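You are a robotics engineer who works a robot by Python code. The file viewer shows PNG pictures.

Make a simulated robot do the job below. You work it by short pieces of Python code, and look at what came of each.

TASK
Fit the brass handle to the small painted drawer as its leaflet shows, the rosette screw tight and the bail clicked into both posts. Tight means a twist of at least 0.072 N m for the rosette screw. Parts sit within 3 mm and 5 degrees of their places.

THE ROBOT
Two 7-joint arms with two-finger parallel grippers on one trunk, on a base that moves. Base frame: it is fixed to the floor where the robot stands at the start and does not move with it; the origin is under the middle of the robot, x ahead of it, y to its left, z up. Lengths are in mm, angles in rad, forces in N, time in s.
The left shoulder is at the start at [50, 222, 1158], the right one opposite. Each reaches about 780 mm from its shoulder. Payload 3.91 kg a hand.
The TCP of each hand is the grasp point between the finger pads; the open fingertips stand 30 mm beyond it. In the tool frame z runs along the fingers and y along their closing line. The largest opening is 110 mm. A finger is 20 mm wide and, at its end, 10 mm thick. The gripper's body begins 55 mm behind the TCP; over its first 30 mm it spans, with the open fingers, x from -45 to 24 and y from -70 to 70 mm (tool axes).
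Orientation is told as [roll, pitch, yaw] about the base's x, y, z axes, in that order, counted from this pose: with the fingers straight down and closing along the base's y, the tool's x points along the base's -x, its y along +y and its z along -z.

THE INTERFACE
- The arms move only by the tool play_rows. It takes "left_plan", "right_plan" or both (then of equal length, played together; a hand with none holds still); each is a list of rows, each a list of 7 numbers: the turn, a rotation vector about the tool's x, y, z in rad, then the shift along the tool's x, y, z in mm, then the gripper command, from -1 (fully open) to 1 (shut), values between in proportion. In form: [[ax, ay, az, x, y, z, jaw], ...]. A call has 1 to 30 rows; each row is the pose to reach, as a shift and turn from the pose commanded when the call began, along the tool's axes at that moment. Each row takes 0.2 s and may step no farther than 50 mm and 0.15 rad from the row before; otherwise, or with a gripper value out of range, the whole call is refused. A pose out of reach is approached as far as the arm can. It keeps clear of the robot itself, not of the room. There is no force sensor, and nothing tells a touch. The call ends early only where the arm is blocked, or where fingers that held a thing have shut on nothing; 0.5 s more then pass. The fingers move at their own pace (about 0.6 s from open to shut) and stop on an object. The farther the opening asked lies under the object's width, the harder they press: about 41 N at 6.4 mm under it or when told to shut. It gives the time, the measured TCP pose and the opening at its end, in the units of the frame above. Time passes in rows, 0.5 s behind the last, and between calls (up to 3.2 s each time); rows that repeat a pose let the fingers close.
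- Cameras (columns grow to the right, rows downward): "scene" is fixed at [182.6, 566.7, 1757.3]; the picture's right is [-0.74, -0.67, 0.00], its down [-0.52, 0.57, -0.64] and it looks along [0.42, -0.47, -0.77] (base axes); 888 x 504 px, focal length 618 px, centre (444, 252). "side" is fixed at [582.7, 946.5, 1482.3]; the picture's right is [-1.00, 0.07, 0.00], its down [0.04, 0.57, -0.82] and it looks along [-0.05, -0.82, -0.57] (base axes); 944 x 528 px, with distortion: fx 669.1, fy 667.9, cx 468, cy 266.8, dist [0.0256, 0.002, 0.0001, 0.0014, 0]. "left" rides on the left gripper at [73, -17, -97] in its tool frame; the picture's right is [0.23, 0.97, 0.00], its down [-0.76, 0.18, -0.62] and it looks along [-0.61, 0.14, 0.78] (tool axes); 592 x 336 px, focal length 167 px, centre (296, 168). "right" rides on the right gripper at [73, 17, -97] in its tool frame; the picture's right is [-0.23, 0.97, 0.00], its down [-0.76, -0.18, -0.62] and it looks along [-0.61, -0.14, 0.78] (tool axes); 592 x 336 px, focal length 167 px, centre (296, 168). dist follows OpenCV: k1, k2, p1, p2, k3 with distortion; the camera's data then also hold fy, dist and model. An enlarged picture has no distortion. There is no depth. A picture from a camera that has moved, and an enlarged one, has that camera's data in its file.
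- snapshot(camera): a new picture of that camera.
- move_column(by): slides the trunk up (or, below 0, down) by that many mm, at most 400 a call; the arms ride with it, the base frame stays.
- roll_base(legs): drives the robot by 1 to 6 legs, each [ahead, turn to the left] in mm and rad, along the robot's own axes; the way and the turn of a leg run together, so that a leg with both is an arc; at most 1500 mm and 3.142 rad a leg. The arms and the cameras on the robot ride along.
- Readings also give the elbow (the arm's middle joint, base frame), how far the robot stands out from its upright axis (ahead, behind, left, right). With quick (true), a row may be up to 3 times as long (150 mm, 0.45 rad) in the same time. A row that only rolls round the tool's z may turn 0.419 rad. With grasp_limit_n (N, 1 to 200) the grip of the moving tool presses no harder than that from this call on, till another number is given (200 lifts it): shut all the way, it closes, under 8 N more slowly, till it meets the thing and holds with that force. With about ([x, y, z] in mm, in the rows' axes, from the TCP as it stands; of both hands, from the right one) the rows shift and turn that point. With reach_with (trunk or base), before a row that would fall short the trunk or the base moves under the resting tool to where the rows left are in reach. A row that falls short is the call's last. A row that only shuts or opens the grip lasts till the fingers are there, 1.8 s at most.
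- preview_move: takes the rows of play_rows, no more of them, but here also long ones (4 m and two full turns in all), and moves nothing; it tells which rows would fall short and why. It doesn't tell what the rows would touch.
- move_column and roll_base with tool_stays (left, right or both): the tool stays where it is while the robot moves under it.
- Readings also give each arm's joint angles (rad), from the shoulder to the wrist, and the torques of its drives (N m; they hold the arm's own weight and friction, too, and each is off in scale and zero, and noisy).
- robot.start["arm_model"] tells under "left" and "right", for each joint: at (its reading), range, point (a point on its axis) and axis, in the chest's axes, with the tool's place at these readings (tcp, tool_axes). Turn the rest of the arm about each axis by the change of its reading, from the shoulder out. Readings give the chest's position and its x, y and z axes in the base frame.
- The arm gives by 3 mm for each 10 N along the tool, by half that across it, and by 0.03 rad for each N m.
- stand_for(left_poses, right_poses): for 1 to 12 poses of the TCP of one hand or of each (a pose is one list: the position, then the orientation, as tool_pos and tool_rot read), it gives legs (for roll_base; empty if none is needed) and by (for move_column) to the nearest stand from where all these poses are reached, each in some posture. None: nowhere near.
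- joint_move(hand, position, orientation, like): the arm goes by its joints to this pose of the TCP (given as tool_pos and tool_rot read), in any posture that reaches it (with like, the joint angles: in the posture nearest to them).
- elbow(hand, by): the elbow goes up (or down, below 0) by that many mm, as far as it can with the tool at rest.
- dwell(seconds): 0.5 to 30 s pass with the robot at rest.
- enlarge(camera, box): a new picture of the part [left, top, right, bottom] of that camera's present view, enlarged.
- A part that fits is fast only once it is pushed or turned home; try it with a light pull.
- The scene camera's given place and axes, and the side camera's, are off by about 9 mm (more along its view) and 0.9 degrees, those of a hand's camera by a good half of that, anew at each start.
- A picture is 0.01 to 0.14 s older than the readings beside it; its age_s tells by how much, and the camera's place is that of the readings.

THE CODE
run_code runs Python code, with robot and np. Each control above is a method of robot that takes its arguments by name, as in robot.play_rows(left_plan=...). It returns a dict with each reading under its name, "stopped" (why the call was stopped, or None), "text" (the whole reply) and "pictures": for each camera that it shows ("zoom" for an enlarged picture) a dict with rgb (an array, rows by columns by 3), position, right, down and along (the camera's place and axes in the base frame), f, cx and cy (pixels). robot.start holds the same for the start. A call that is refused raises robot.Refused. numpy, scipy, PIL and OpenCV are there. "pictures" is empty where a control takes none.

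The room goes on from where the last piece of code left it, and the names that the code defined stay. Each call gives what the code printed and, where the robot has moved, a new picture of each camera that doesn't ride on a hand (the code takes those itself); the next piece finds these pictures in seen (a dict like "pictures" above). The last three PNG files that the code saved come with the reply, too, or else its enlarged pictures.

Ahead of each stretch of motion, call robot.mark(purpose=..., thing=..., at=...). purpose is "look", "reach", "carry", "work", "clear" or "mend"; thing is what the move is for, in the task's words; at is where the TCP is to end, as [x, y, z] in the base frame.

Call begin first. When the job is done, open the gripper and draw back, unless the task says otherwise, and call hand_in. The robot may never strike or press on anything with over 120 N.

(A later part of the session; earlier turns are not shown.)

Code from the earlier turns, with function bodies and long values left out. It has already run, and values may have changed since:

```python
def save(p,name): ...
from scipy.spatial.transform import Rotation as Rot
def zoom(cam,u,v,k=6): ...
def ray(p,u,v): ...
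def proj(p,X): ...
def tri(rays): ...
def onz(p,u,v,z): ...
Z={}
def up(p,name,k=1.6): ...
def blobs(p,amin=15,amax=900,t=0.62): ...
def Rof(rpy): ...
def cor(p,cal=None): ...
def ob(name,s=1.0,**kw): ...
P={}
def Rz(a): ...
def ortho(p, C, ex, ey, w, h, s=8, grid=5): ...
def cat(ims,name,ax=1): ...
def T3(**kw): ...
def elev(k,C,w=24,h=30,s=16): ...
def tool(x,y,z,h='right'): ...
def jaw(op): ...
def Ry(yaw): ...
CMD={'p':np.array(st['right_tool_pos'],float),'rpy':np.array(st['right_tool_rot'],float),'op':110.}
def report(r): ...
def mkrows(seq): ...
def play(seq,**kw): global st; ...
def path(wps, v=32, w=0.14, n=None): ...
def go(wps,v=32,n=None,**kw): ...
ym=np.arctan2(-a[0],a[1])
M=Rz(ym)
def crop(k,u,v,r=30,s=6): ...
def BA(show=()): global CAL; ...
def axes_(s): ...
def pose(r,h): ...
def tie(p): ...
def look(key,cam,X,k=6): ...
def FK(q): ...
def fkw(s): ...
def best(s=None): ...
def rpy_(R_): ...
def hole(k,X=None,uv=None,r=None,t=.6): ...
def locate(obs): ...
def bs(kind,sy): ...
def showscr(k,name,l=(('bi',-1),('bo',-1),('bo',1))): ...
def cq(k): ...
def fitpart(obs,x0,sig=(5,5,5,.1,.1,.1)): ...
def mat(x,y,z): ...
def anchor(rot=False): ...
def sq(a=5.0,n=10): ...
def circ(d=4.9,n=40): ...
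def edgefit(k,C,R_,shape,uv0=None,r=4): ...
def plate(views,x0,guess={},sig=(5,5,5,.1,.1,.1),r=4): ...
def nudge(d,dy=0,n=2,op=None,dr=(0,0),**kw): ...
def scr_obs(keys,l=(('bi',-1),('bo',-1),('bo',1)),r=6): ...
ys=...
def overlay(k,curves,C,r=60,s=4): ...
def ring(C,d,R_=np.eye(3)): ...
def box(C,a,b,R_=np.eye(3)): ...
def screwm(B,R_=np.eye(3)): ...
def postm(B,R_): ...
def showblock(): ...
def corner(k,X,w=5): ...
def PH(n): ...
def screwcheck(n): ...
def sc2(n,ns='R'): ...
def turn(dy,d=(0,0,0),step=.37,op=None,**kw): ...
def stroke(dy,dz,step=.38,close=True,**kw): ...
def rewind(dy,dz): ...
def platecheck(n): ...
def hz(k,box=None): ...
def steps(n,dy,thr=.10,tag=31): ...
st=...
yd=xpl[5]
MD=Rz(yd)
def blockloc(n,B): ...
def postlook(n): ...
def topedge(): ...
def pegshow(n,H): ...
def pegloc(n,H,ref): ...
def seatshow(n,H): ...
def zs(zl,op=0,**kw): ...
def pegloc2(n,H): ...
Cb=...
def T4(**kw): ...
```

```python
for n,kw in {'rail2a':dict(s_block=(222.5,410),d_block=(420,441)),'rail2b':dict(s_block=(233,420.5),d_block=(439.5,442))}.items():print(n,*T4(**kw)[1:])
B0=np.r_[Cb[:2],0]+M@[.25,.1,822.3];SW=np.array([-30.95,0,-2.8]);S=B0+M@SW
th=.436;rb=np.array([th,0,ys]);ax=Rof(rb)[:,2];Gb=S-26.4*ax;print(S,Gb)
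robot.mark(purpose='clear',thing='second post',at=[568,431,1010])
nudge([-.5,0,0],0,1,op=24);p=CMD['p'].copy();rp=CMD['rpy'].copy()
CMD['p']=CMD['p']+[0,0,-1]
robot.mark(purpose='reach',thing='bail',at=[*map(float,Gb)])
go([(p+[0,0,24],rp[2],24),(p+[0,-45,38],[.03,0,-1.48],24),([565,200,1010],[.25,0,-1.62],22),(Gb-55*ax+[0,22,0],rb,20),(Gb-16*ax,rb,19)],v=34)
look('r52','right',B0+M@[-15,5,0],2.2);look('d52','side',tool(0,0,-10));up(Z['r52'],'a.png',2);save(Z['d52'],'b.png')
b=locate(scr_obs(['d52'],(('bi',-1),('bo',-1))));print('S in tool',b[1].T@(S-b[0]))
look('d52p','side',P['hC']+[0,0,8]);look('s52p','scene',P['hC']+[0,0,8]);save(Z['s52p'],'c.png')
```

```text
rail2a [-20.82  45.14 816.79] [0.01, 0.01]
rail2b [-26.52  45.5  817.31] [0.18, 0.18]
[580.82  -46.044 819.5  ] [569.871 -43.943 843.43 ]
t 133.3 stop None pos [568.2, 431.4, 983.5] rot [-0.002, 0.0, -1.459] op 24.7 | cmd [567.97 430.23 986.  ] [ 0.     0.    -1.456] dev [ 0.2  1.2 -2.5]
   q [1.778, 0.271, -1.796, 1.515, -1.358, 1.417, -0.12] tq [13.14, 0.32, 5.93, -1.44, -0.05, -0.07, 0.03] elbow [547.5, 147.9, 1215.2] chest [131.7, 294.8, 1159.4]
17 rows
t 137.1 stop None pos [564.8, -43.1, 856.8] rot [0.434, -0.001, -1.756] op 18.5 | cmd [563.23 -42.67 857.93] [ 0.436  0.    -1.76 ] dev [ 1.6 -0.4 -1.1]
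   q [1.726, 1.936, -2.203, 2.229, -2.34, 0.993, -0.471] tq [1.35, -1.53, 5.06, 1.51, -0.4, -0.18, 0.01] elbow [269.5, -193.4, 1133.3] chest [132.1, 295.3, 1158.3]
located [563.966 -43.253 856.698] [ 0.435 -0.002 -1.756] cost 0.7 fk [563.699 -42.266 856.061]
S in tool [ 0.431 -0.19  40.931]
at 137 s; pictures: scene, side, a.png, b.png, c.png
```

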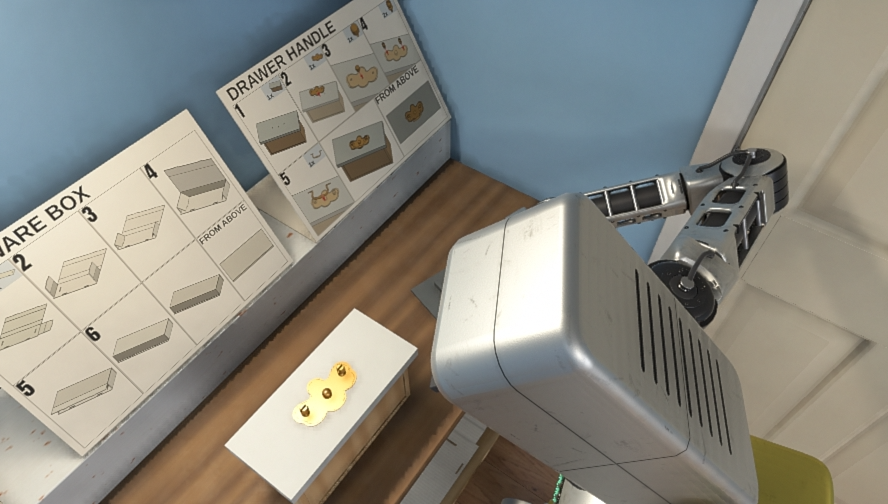

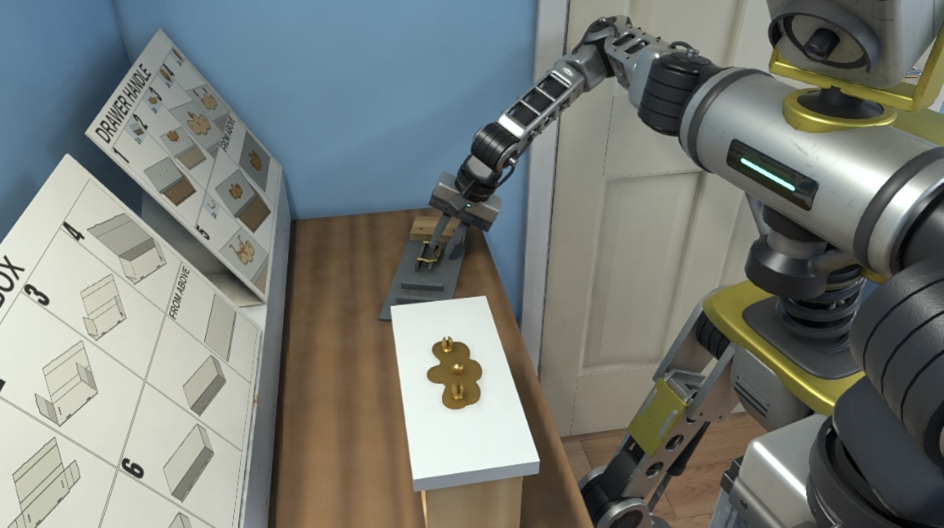

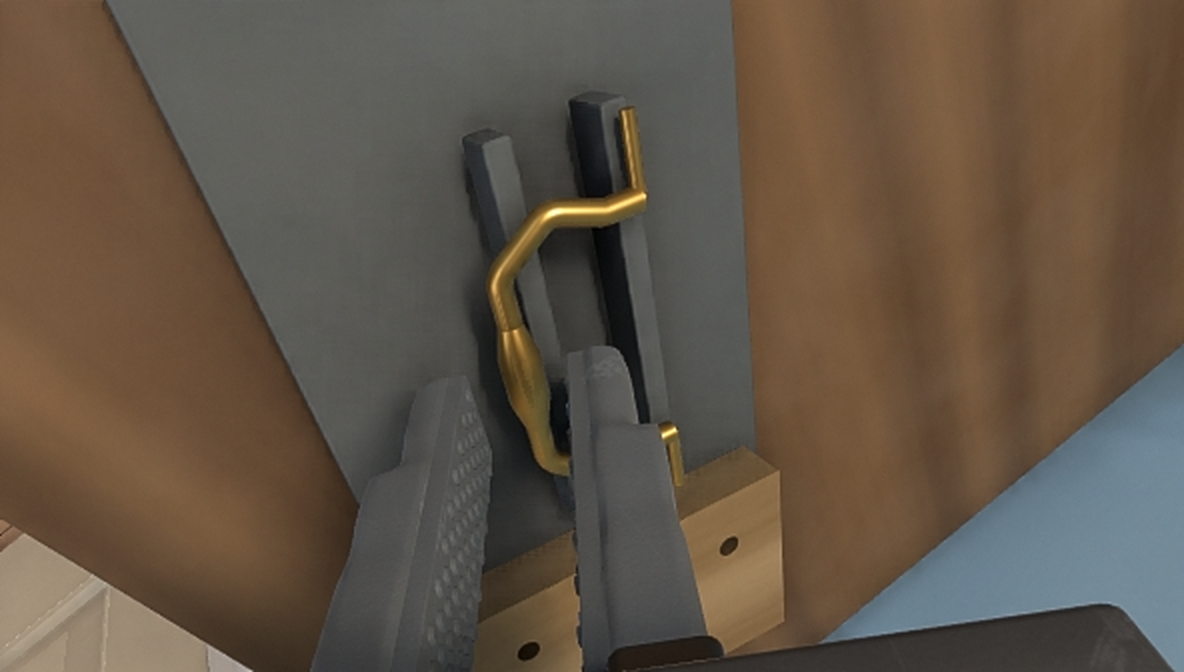

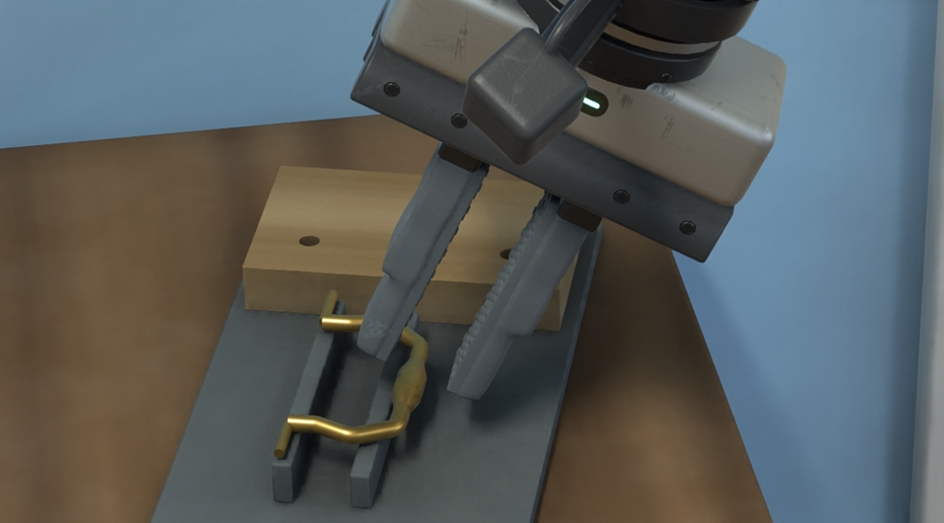

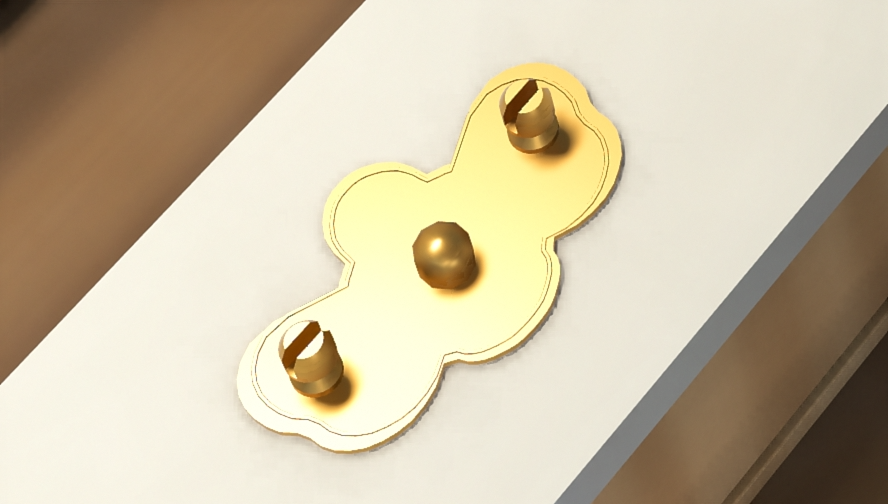

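```python
def bailm(B,R_):
    Y=R_@np.array([[1,0,0],[0,0,1],[0,1,0.]]);c=[]
    for s in(1,-1):
        c+=[ring(B+R_@[0,43.6*s,0],3,Y),ring(B+R_@(SW+[0,11.7*s,0]),4.6,Y),B+np.array([[0,43.6*s,0],[0,27.3*s,0],[-8,27.3*s,0],[-18.7,30.3*s,0],[-30.95,21*s,-2.8],[-30.95,0,-2.8]])@R_.T]
    return c+[ring(B+R_@SW,9,Y)]
i0=overlay('r52',bailm(B0,M),B0+M@[-15,5,0],110,3)
d=b[1]@(b[1].T@(S-b[0])-[0,-.1,25.8])
nudge(d,0,3,op=16,dr=(0,0))
look('r53','right',B0+M@[-15,5,0],2.2);look('d53','side',tool(0,0,-10));save(Z['d53'],'b.png')
b=locate(scr_obs(['d53'],(('bi',-1),('bo',-1),('bo',1))));print('S in tool',b[1].T@(S-b[0]))
cat([i0,overlay('r53',bailm(B0,M),B0+M@[-15,5,0],110,3)],'a.png')
```

```text
t 138.2 stop None pos [569.4, -44.1, 844.6] rot [0.434, -0.001, -1.756] op 15.8 | cmd [569.5  -43.43 844.17] [ 0.436  0.    -1.76 ] dev [-0.1 -0.7  0.4]
   q [1.662, 1.878, -2.204, 2.187, -2.374, 0.93, -0.405] tq [1.56, -1.3, 4.79, 1.0, -0.45, -0.27, 0.03] elbow [293.7, -190.0, 1139.7] chest [132.6, 295.1, 1157.9]
located [568.881 -43.191 843.981] [ 0.436 -0.001 -1.757] cost 0.2 fk [569.693 -42.905 842.903]
S in tool [-0.559  0.779 27.369]
at 138 s; pictures: scene, side, b.png, a.png
```

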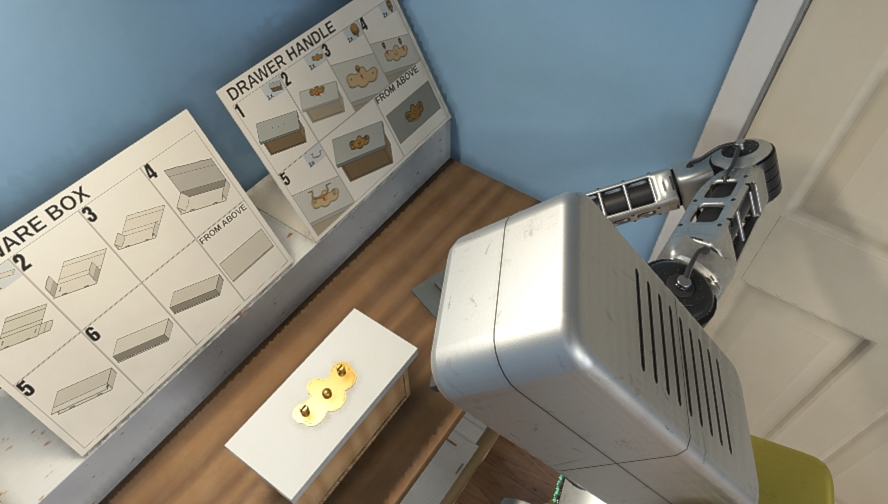

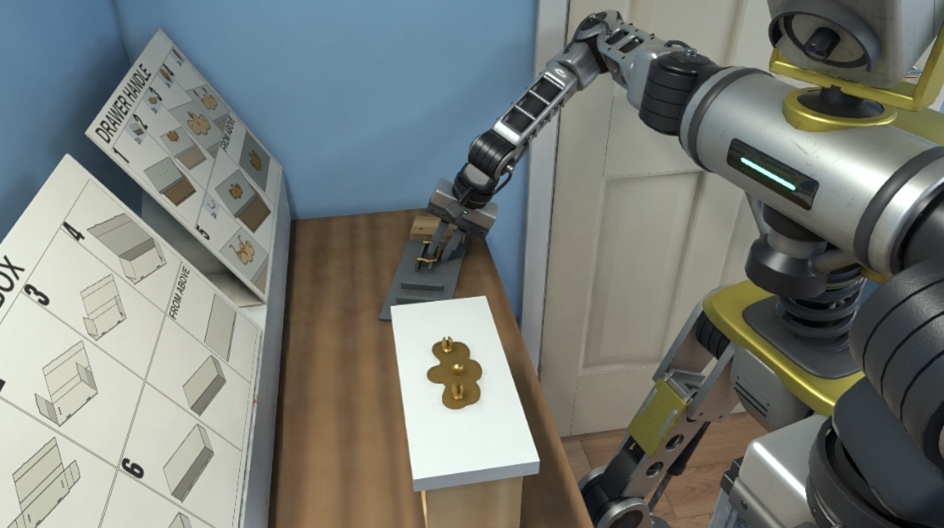

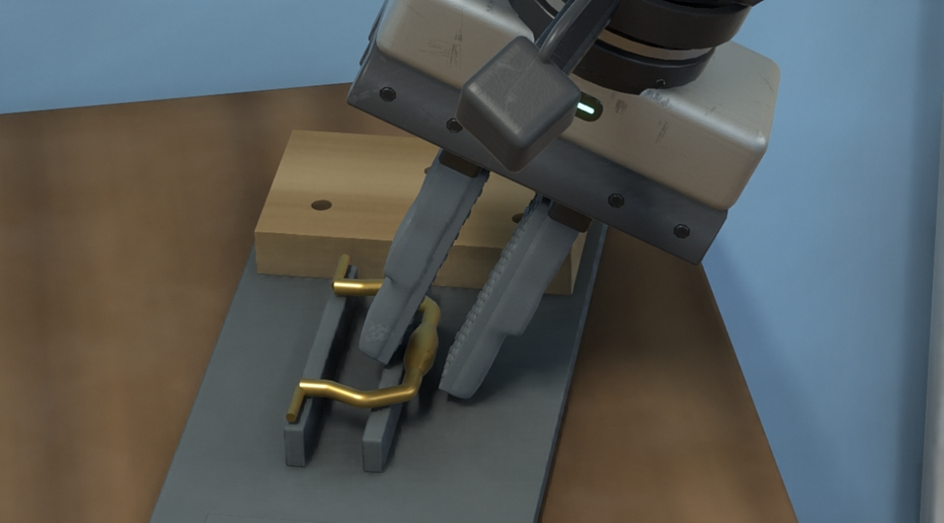

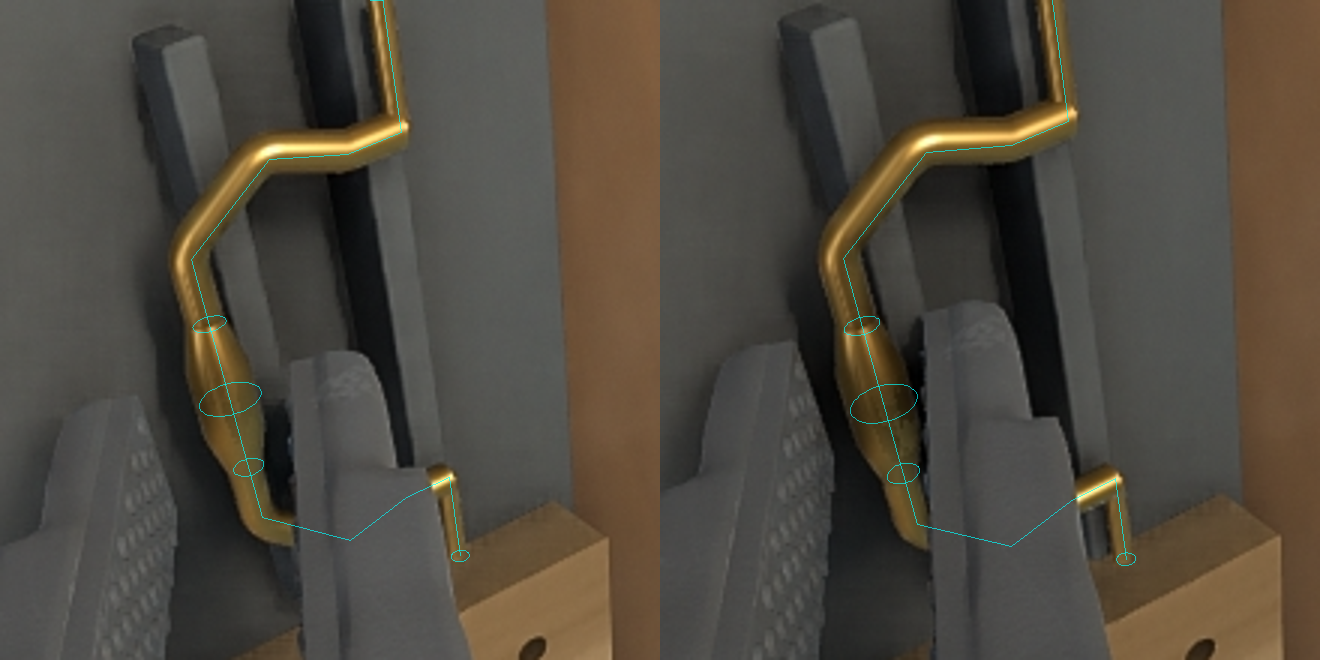

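```python
p=CMD['p']+b[1]@[0,.3,1.4];rp=CMD['rpy'].copy()
play([(p,rp,13),(p,rp,0)],grasp_limit_n=28)
HW=[205,55,402,167];hz('r54a',HW)
look('d54a','side',tool(0,0,-10));bg=locate(scr_obs(['d54a']));print('S in tool',bg[1].T@(S-bg[0]))
BS=(PH('L')+PH('R'))/2+[0,0,11.5]
robot.mark(purpose='carry',thing='bail',at=[*map(float,BS+MD@M.T@(bg[0]-B0))])
if 6<st['right_opening']<10.5: go([(p+[0,0,18],rp,0)],v=7)
hz('r54',HW);look('d54','side',tool(0,0,-10));b=locate(scr_obs(['d54']));save(Z['d54'],'b.png')
cat([Z['r54a']['rgb'],Z['r54']['rgb']],'a.png')
```

```text
t 139.0 stop None pos [569.3, -43.7, 843.4] rot [0.438, -0.001, -1.758] op 7.6 | cmd [570.35 -43.59 843.03] [ 0.436  0.    -1.76 ] dev [-1.  -0.1  0.4]
   q [1.66, 1.878, -2.203, 2.183, -2.37, 0.929, -0.41] tq [1.39, -0.55, 4.78, 1.46, -0.36, -0.14, 0.03] elbow [293.7, -190.0, 1139.7] chest [132.6, 295.1, 1157.9]
located [569.753 -44.325 843.703] [ 0.437 -0.001 -1.758] cost 2.2 fk [569.569 -44.208 842.213]
S in tool [ 0.399 -0.114 26.666]
4 rows
t 140.1 stop None pos [569.0, -43.8, 862.1] rot [0.437, -0.003, -1.757] op 7.6 | cmd [570.35 -43.59 861.03] [ 0.436  0.    -1.76 ] dev [-1.3 -0.2  1.1]
   q [1.656, 1.911, -2.133, 2.218, -2.318, 0.979, -0.459] tq [1.45, -0.71, 5.24, 1.44, -0.34, -0.13, 0.05] elbow [278.1, -194.3, 1141.4] chest [132.6, 295.1, 1157.9]
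located [568.878 -43.335 861.181] [ 0.436 -0.002 -1.758] cost 0.1 fk [568.899 -43.557 859.987]
at 140 s; pictures: scene, side, b.png, a.png
```

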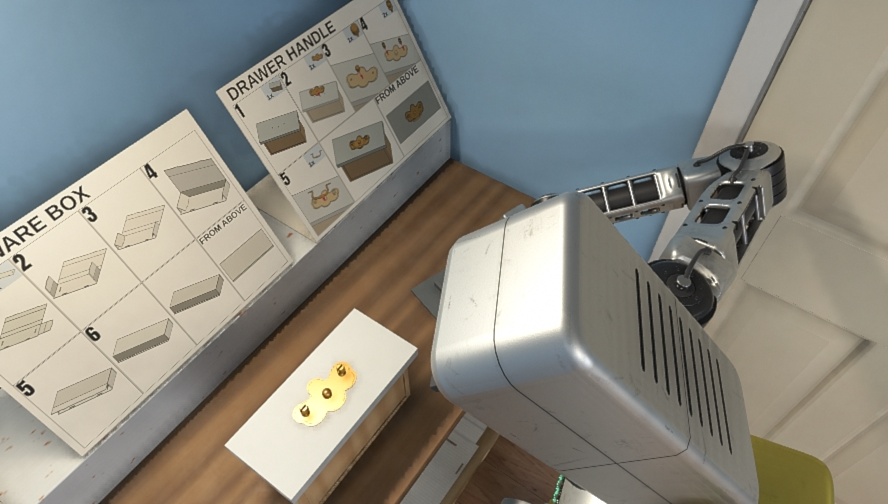

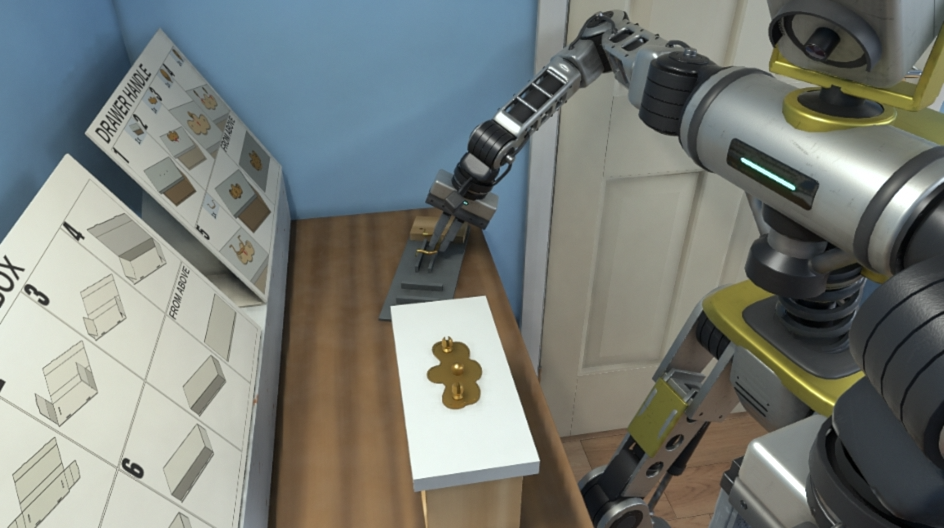

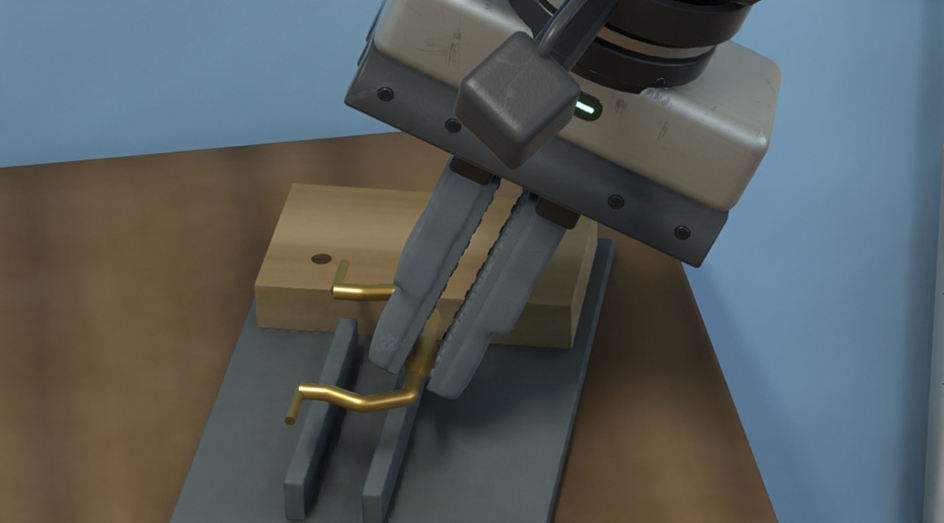

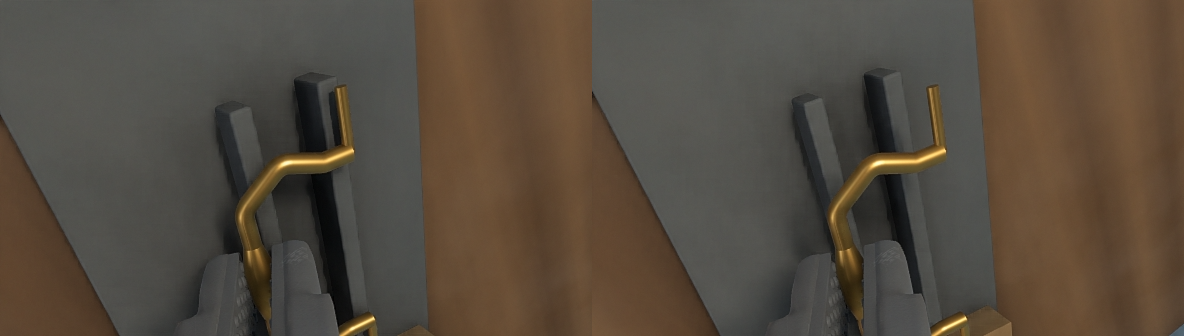

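```python
cat([np.concatenate([crop(k,*c,r=20,s=8) for c in[(341,88),(348,150),(252,250),(368,316)]],1) for k in('r54a','r54')]+[np.concatenate([crop('d54',*c,r=20,s=8) for c in[(290,420),(302,390),(335,291),(344,263)]],1)],'a.png',0)
cat([np.concatenate([overlay(k,postm(PH(H),MD)+[box(PH(H)+[0,0,17.7],3.6,8.1,MD)],PH(H)+[0,0,9],60,4) for H in'LR'],1) for k in('d52p','s52p')],'b.png',0)
```

```text
at 140 s; pictures: a.png, b.png
```

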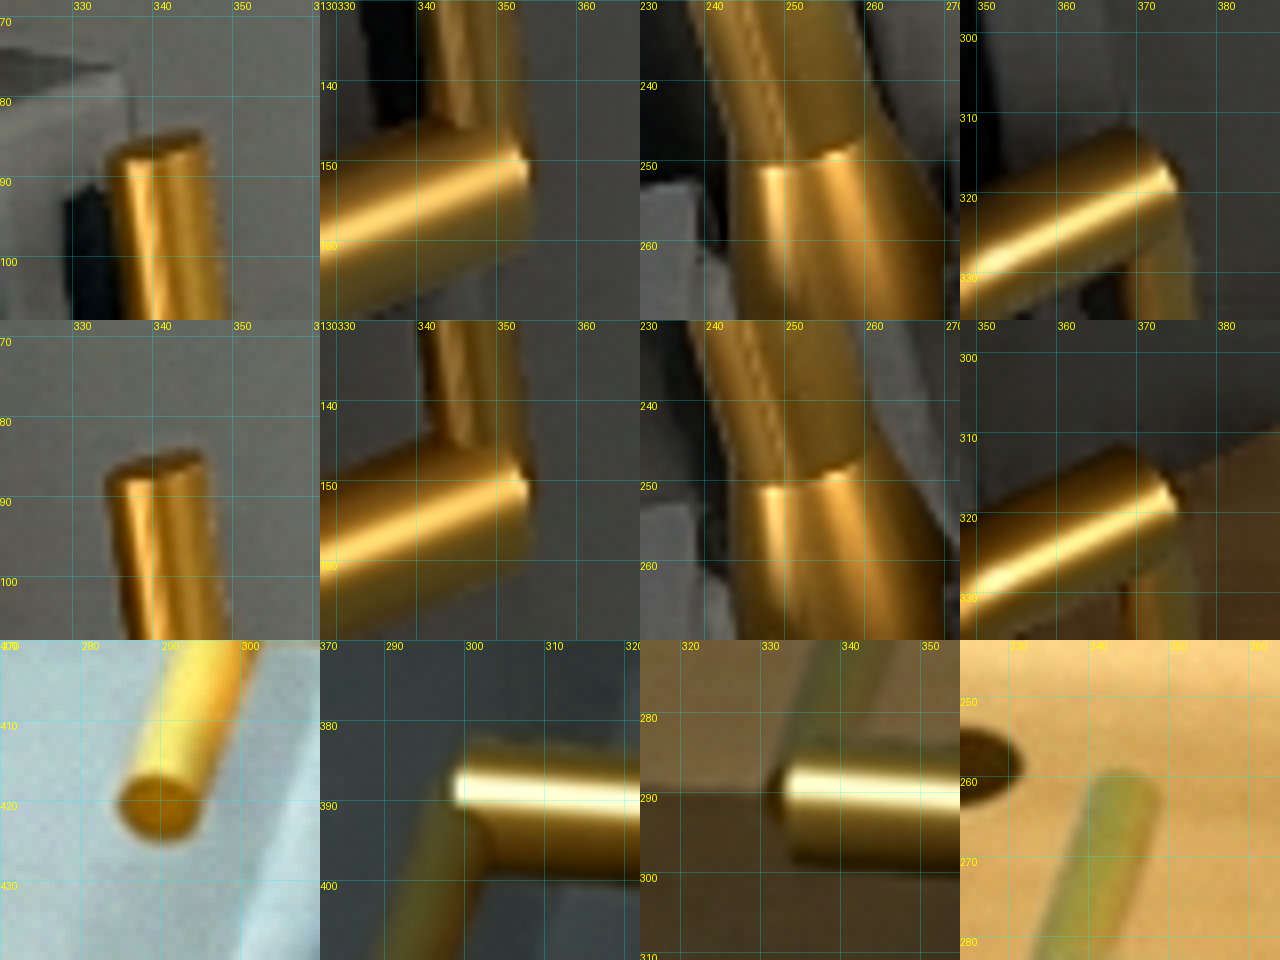

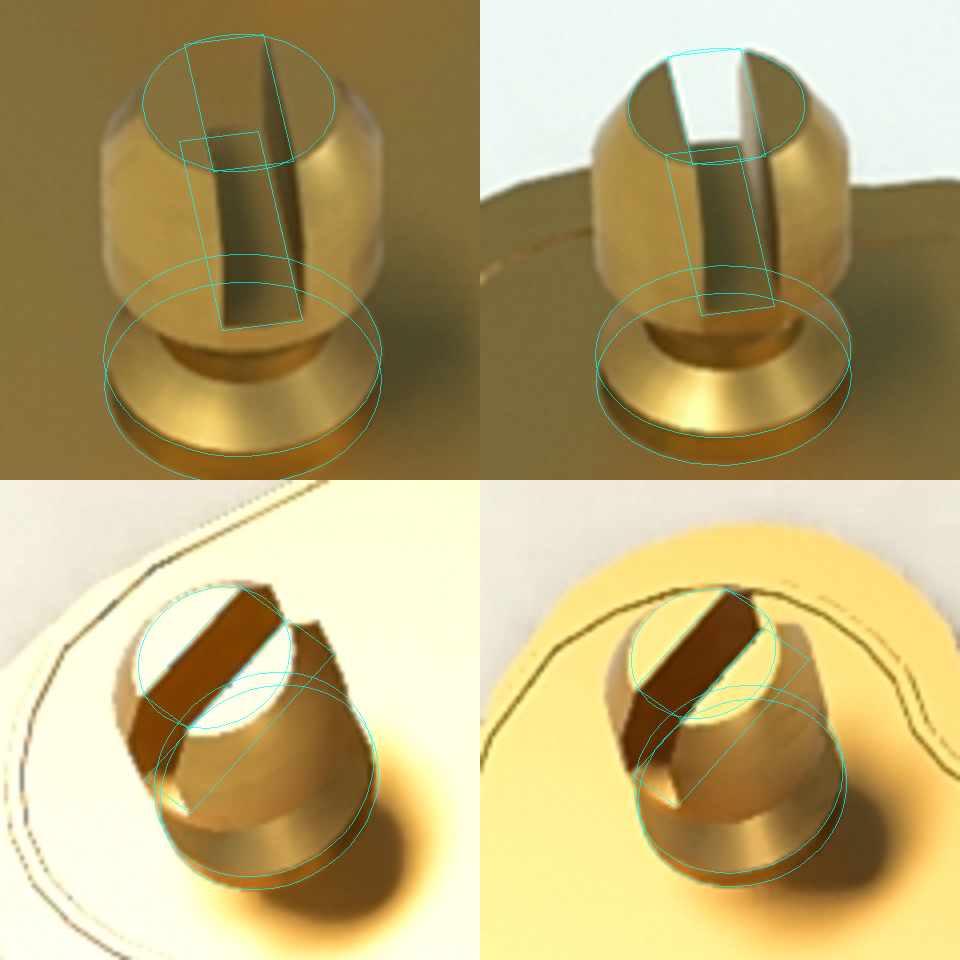

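```python
BP={'pL':np.array([0,43.6,0]),'pR':np.array([0,-43.6,0]),'sL':SW+[0,11.7,0],'kR':np.array([0,-27.3,0]),'kL':np.array([0,27.3,0])}
HBUV=[('pL',(340.2,86.2)),('sL',(251.3,248.5)),('kR',(371.3,318.5))]
x=fitpart([('r54',BP[n],u) for n,u in HBUV]+[('d54',BP['pL'],(289.7,421)),('d54',BP['pR'],(343.8,263.3)),('d54',BP['kR'],(333.3,290.5))],[*(B0+b[0]-bg[0]),0,0,ym],sig=(1,1,1,.02,.02,.05))
RB=Rot.from_euler('xyz',x[3:]).as_matrix();Bt=b[1].T@(x[:3]-b[0]);RBt=b[1].T@RB;print(Bt)
rq=rpy_(b[1]);rq[2]+=yd-x[5];rq[:2]=[th,0];print(rq)
CMD['p']=CMD['p']+[-1,0,0];CMD['rpy']=CMD['rpy']+[0,-.001,.002]
top=(PH('L')+PH('R'))/2+[0,0,17.7]
tg=top+[0,0,1.6+5]-Rof(rq)@Bt;print(tg)
go([([563,5,945],[th,0,ys+.03],0),([548,170,1015],[th,0,ys+.17],0),(tg+[0,-45,24],rq,0),(tg+[0,-3,7],rq,0),(tg,rq,0)],v=22)
def baillook(n):
    hz('r%d'%n,HW);look('d%d'%n,'side',P['hC']+[0,0,20]);look('s%d'%n,'scene',P['hC']+[0,0,16])
baillook(55);up(Z['r55'],'a.png',2);save(Z['d55'],'b.png');save(Z['s55'],'c.png')
```

```text
part [610.296 -50.575 840.721   0.     -0.019  -0.186] cost 26.7
[ 0.643 29.469 36.299]
[ 0.436  0.    -1.458]
[529.893 388.682 995.395]
23 rows
t 145.1 stop None pos [532.7, 389.1, 994.0] rot [0.445, 0.0, -1.46] op 7.6 | cmd [529.89 388.68 995.39] [ 0.436  0.    -1.458] dev [ 2.8  0.4 -1.4]
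   q [1.752, 0.389, -1.717, 2.047, -1.876, 1.571, 0.342] tq [10.46, 0.72, 5.49, -0.42, -0.52, 0.04, 0.01] elbow [548.0, 112.3, 1205.2] chest [131.4, 293.8, 1157.2]
at 145 s; pictures: scene, side, a.png, b.png, c.png
```

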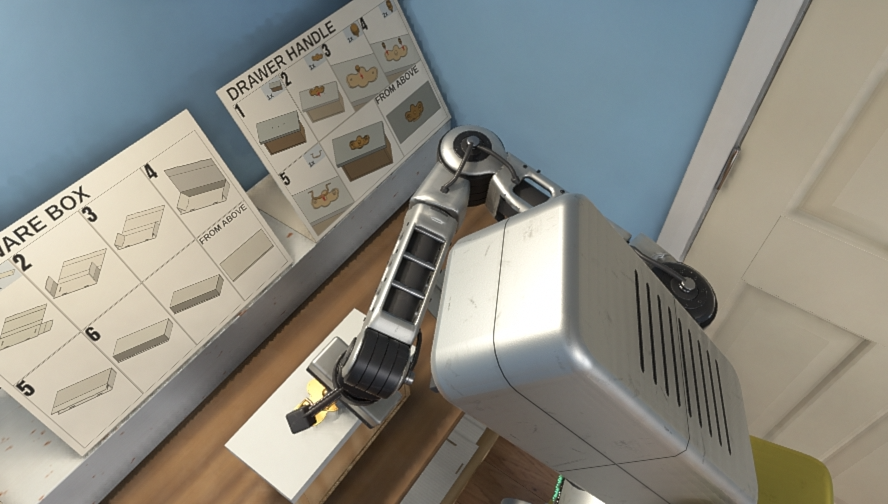

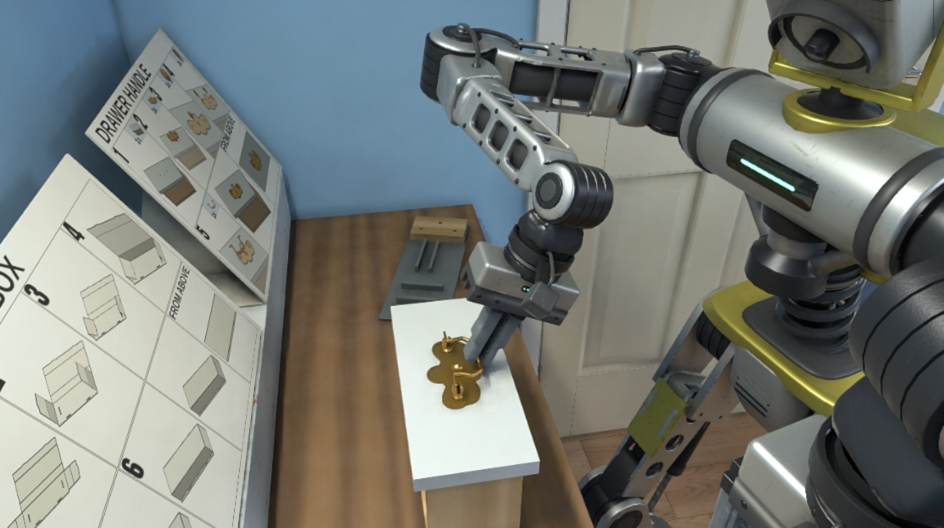

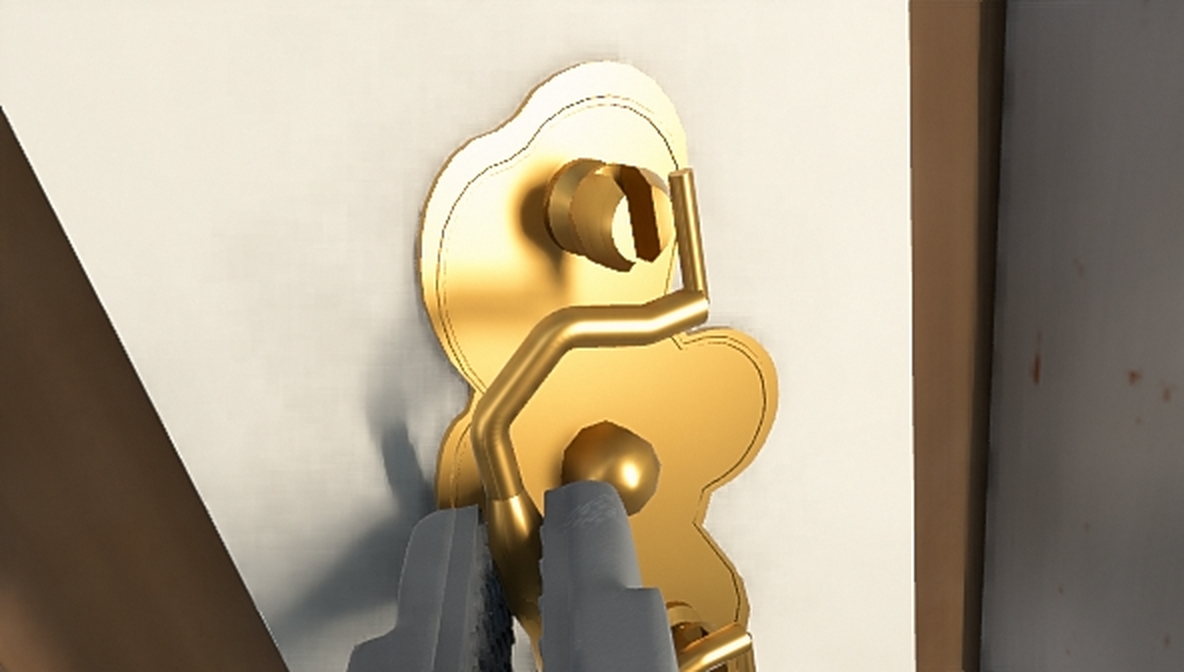

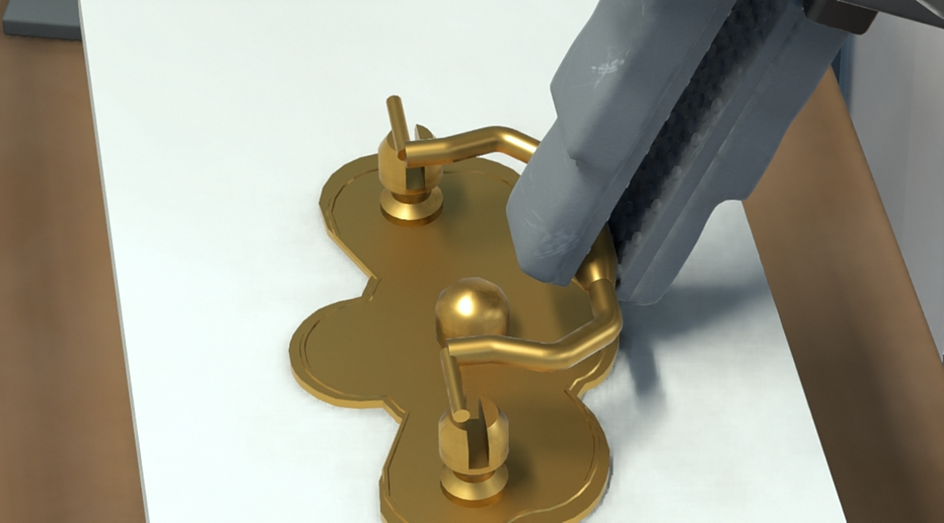

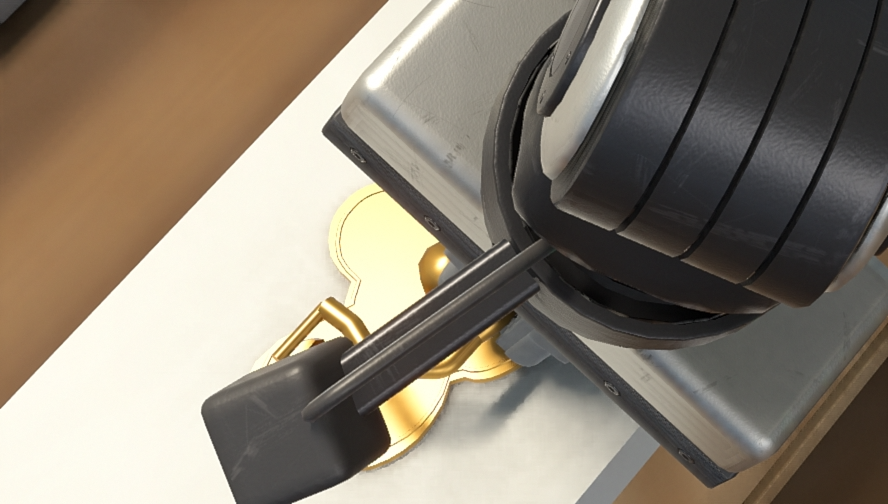

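```python
def bailloc(n):
    look('d%db'%n,'side',tool(24,0,-64));o=scr_obs(['d%db'%n],(('bi',1),('bo',-1),('bo',1)),r=8);b=locate(o)
    return o
o=bailloc(55);b=best();B=b[0]+b[1]@Bt;RB=b[1]@RBt;print(MD.T@(B-top))
cat([np.concatenate([crop('d55',461,412,20,8),crop('d55',394,103,20,8),crop('d55',404,152,20,8),crop('s55',322,310,20,8)],1),np.concatenate([crop('s55',280,352,20,8),crop('r55',318,106,32,5),overlay('r55',postm(PH('L'),MD)+[box(PH('L')+[0,0,17.7],3.6,8.1,MD)],PH('L')+[0,0,11],40,4),overlay('d55',bailm(B,RB),B,160,1)],1)],'a.png',0);save(Z['d55b'],'b.png')
```

```text
located [532.392 389.848 994.645] [ 0.444 -0.    -1.462] cost 0.1 fk [532.068 390.123 994.791]
[2.773 0.697 6.172]
at 145 s; pictures: a.png, b.png
```

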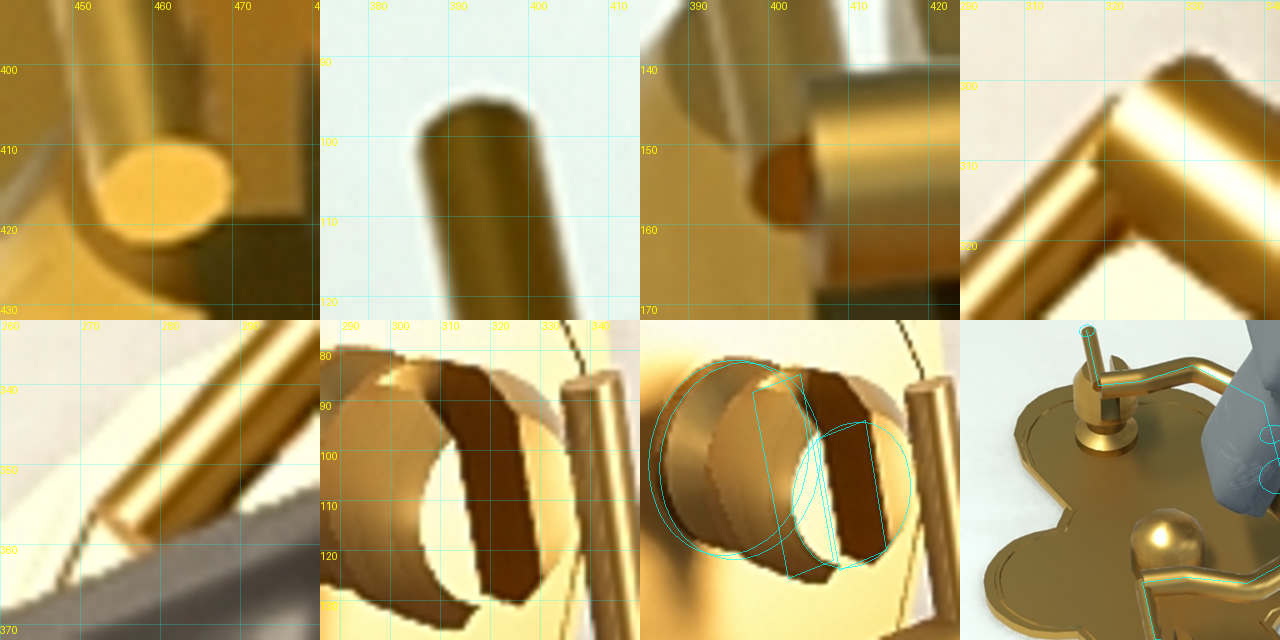

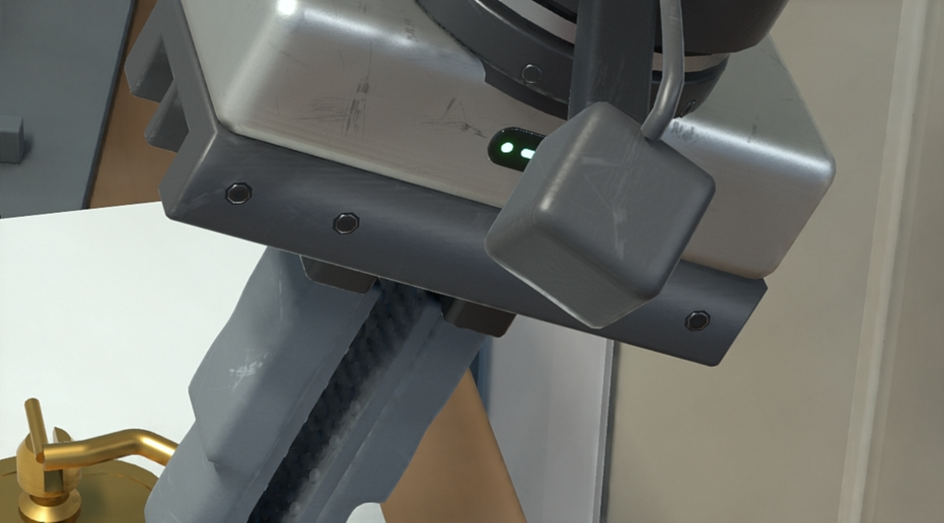

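```python
o+=[('r55',PH('L')+MD@[1.85,4.05,17.7],(325.5,92.5)),('r55',PH('L')+MD@[1.85,-4.05,17.7],(330.5,125.5)),('r55',PH('L')+MD@[-1.85,4.05,17.7],(313,97))]
b=locate(o)
x=fitpart([('r55',BP[n],u) for n,u in HBUV[:2]]+[('d55',BP['pL'],(460.7,416)),('d55',BP['pR'],(393.6,100.6)),('s55',BP['pL'],(276.7,359))],[*B,0,-.02,yd],sig=(1,1,1,.01,.02,.05))
RB=Rot.from_euler('xyz',x[3:]).as_matrix();Bt=b[1].T@(x[:3]-b[0]);RBt=b[1].T@RB;print(Bt)
for s in(1,-1):print(MD.T@(x[:3]+RB@[0,38*s,0]-top))
dy=yd-x[5];d=top+[0,0,2.6]-x[:3];d=d-np.cross([0,0,dy*.7],b[1]@Bt);print(d,dy)
nudge(d*[.85,.85,1],dy*.7,3)
def bailshow(n):
    baillook(n);bailloc(n);b=best();B=b[0]+b[1]@Bt;RB=b[1]@RBt
    for s in(1,-1):print('pin',MD.T@(B+RB@[0,38*s,0]-top))
    k='d%d'%n;q=cq(k)
    cat([crop(k,*proj(q,PH('L')+[0,0,16]),45,6),crop(k,*proj(q,PH('R')+[0,0,18]),45,6),crop('r%d'%n,315,120,54,5)],'a.png');print(proj(q,B+RB@BP['pL']),proj(q,B+RB@BP['pR']))
bailshow(56)
```

```text
located [532.303 389.27  994.253] [ 0.444 -0.001 -1.462] cost 3.5 fk [532.068 390.123 994.791]
part [574.112 394.502 973.795   0.002  -0.011   0.104] cost 23.5
[ 0.692 29.274 36.557]
[ 2.951 38.152  5.539]
[  2.153 -37.844   5.378]
[-2.479 -0.752 -2.858] 0.010519720825638457
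t 146.0 stop None pos [528.5, 387.3, 991.6] rot [0.435, -0.003, -1.453] op 7.6 | cmd [527.79 388.04 992.54] [ 0.436  0.    -1.451] dev [ 0.7 -0.7 -0.9]
   q [1.747, 0.394, -1.719, 2.059, -1.876, 1.569, 0.342] tq [10.99, 0.09, 5.54, -0.53, -0.51, 0.15, 0.03] elbow [550.2, 112.1, 1203.2] chest [131.4, 293.8, 1157.2]
located [529.11  387.605 992.084] [ 0.435 -0.003 -1.453] cost 3.3 fk [529.091 387.912 992.008]
pin [-0.919 37.193  2.949]
pin [ -1.048 -38.807   2.944]
[481.977 419.526] [409.427 104.999]
at 146 s; pictures: scene, side, a.png
```

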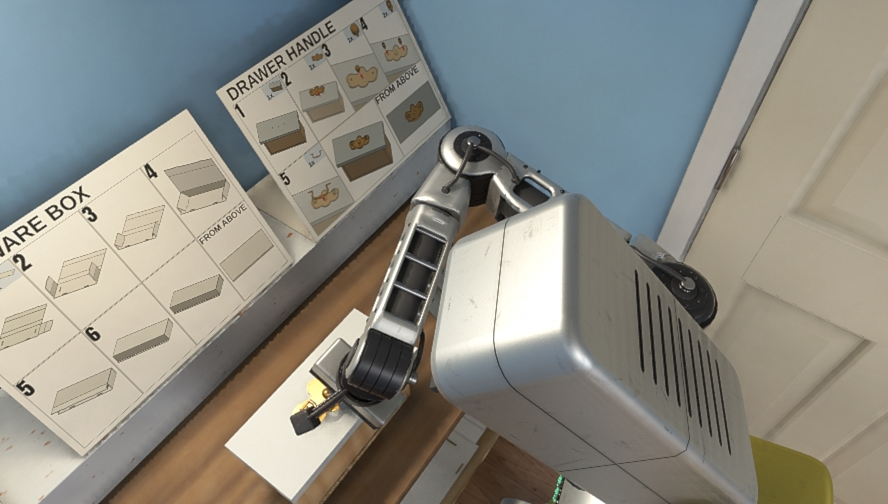

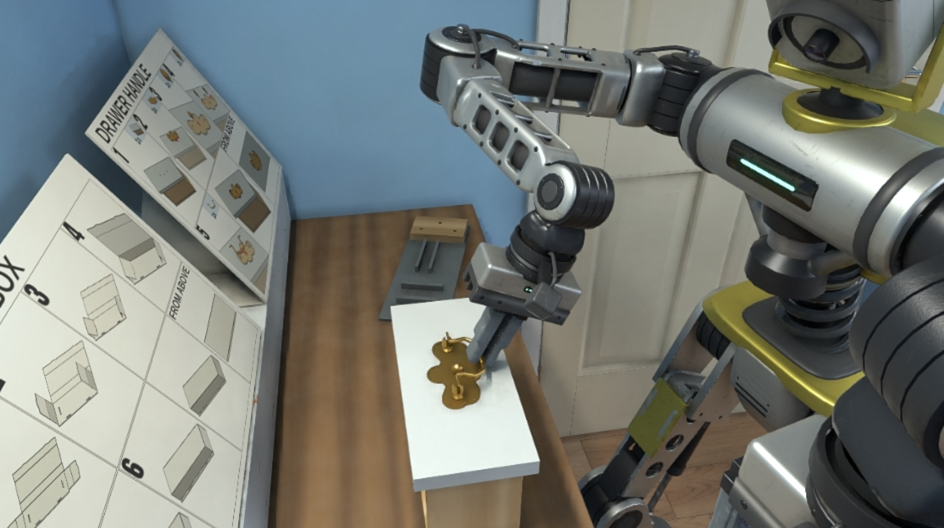

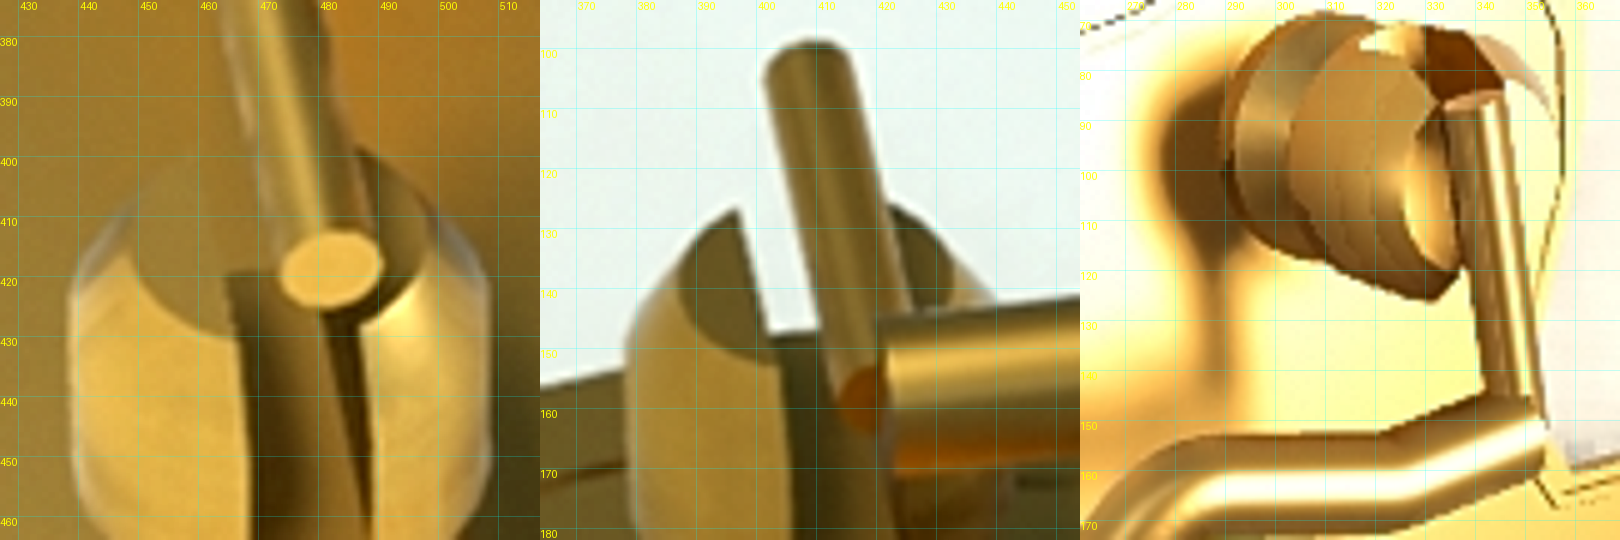

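```python
nudge(MD@[.7,.55,-.9],0,2);bailshow(57)
```

```text
t 146.6 stop None pos [528.9, 388.1, 991.0] rot [0.437, -0.003, -1.451] op 7.6 | cmd [528.42 388.67 991.64] [ 0.436  0.    -1.451] dev [ 0.5 -0.6 -0.6]
   q [1.747, 0.389, -1.719, 2.054, -1.876, 1.569, 0.342] tq [10.63, -0.36, 5.9, -0.95, -0.41, 0.14, -0.04] elbow [548.7, 113.1, 1204.8] chest [131.4, 293.8, 1157.2]
located [528.918 388.273 991.511] [ 0.436 -0.002 -1.453] cost 3.1 fk [529.193 389.393 992.067]
pin [-1.045 37.93   2.448]
pin [ -1.11  -38.07    2.385]
[483.407 424.363] [410.338 109.58 ]
at 147 s; pictures: scene, side, a.png
```

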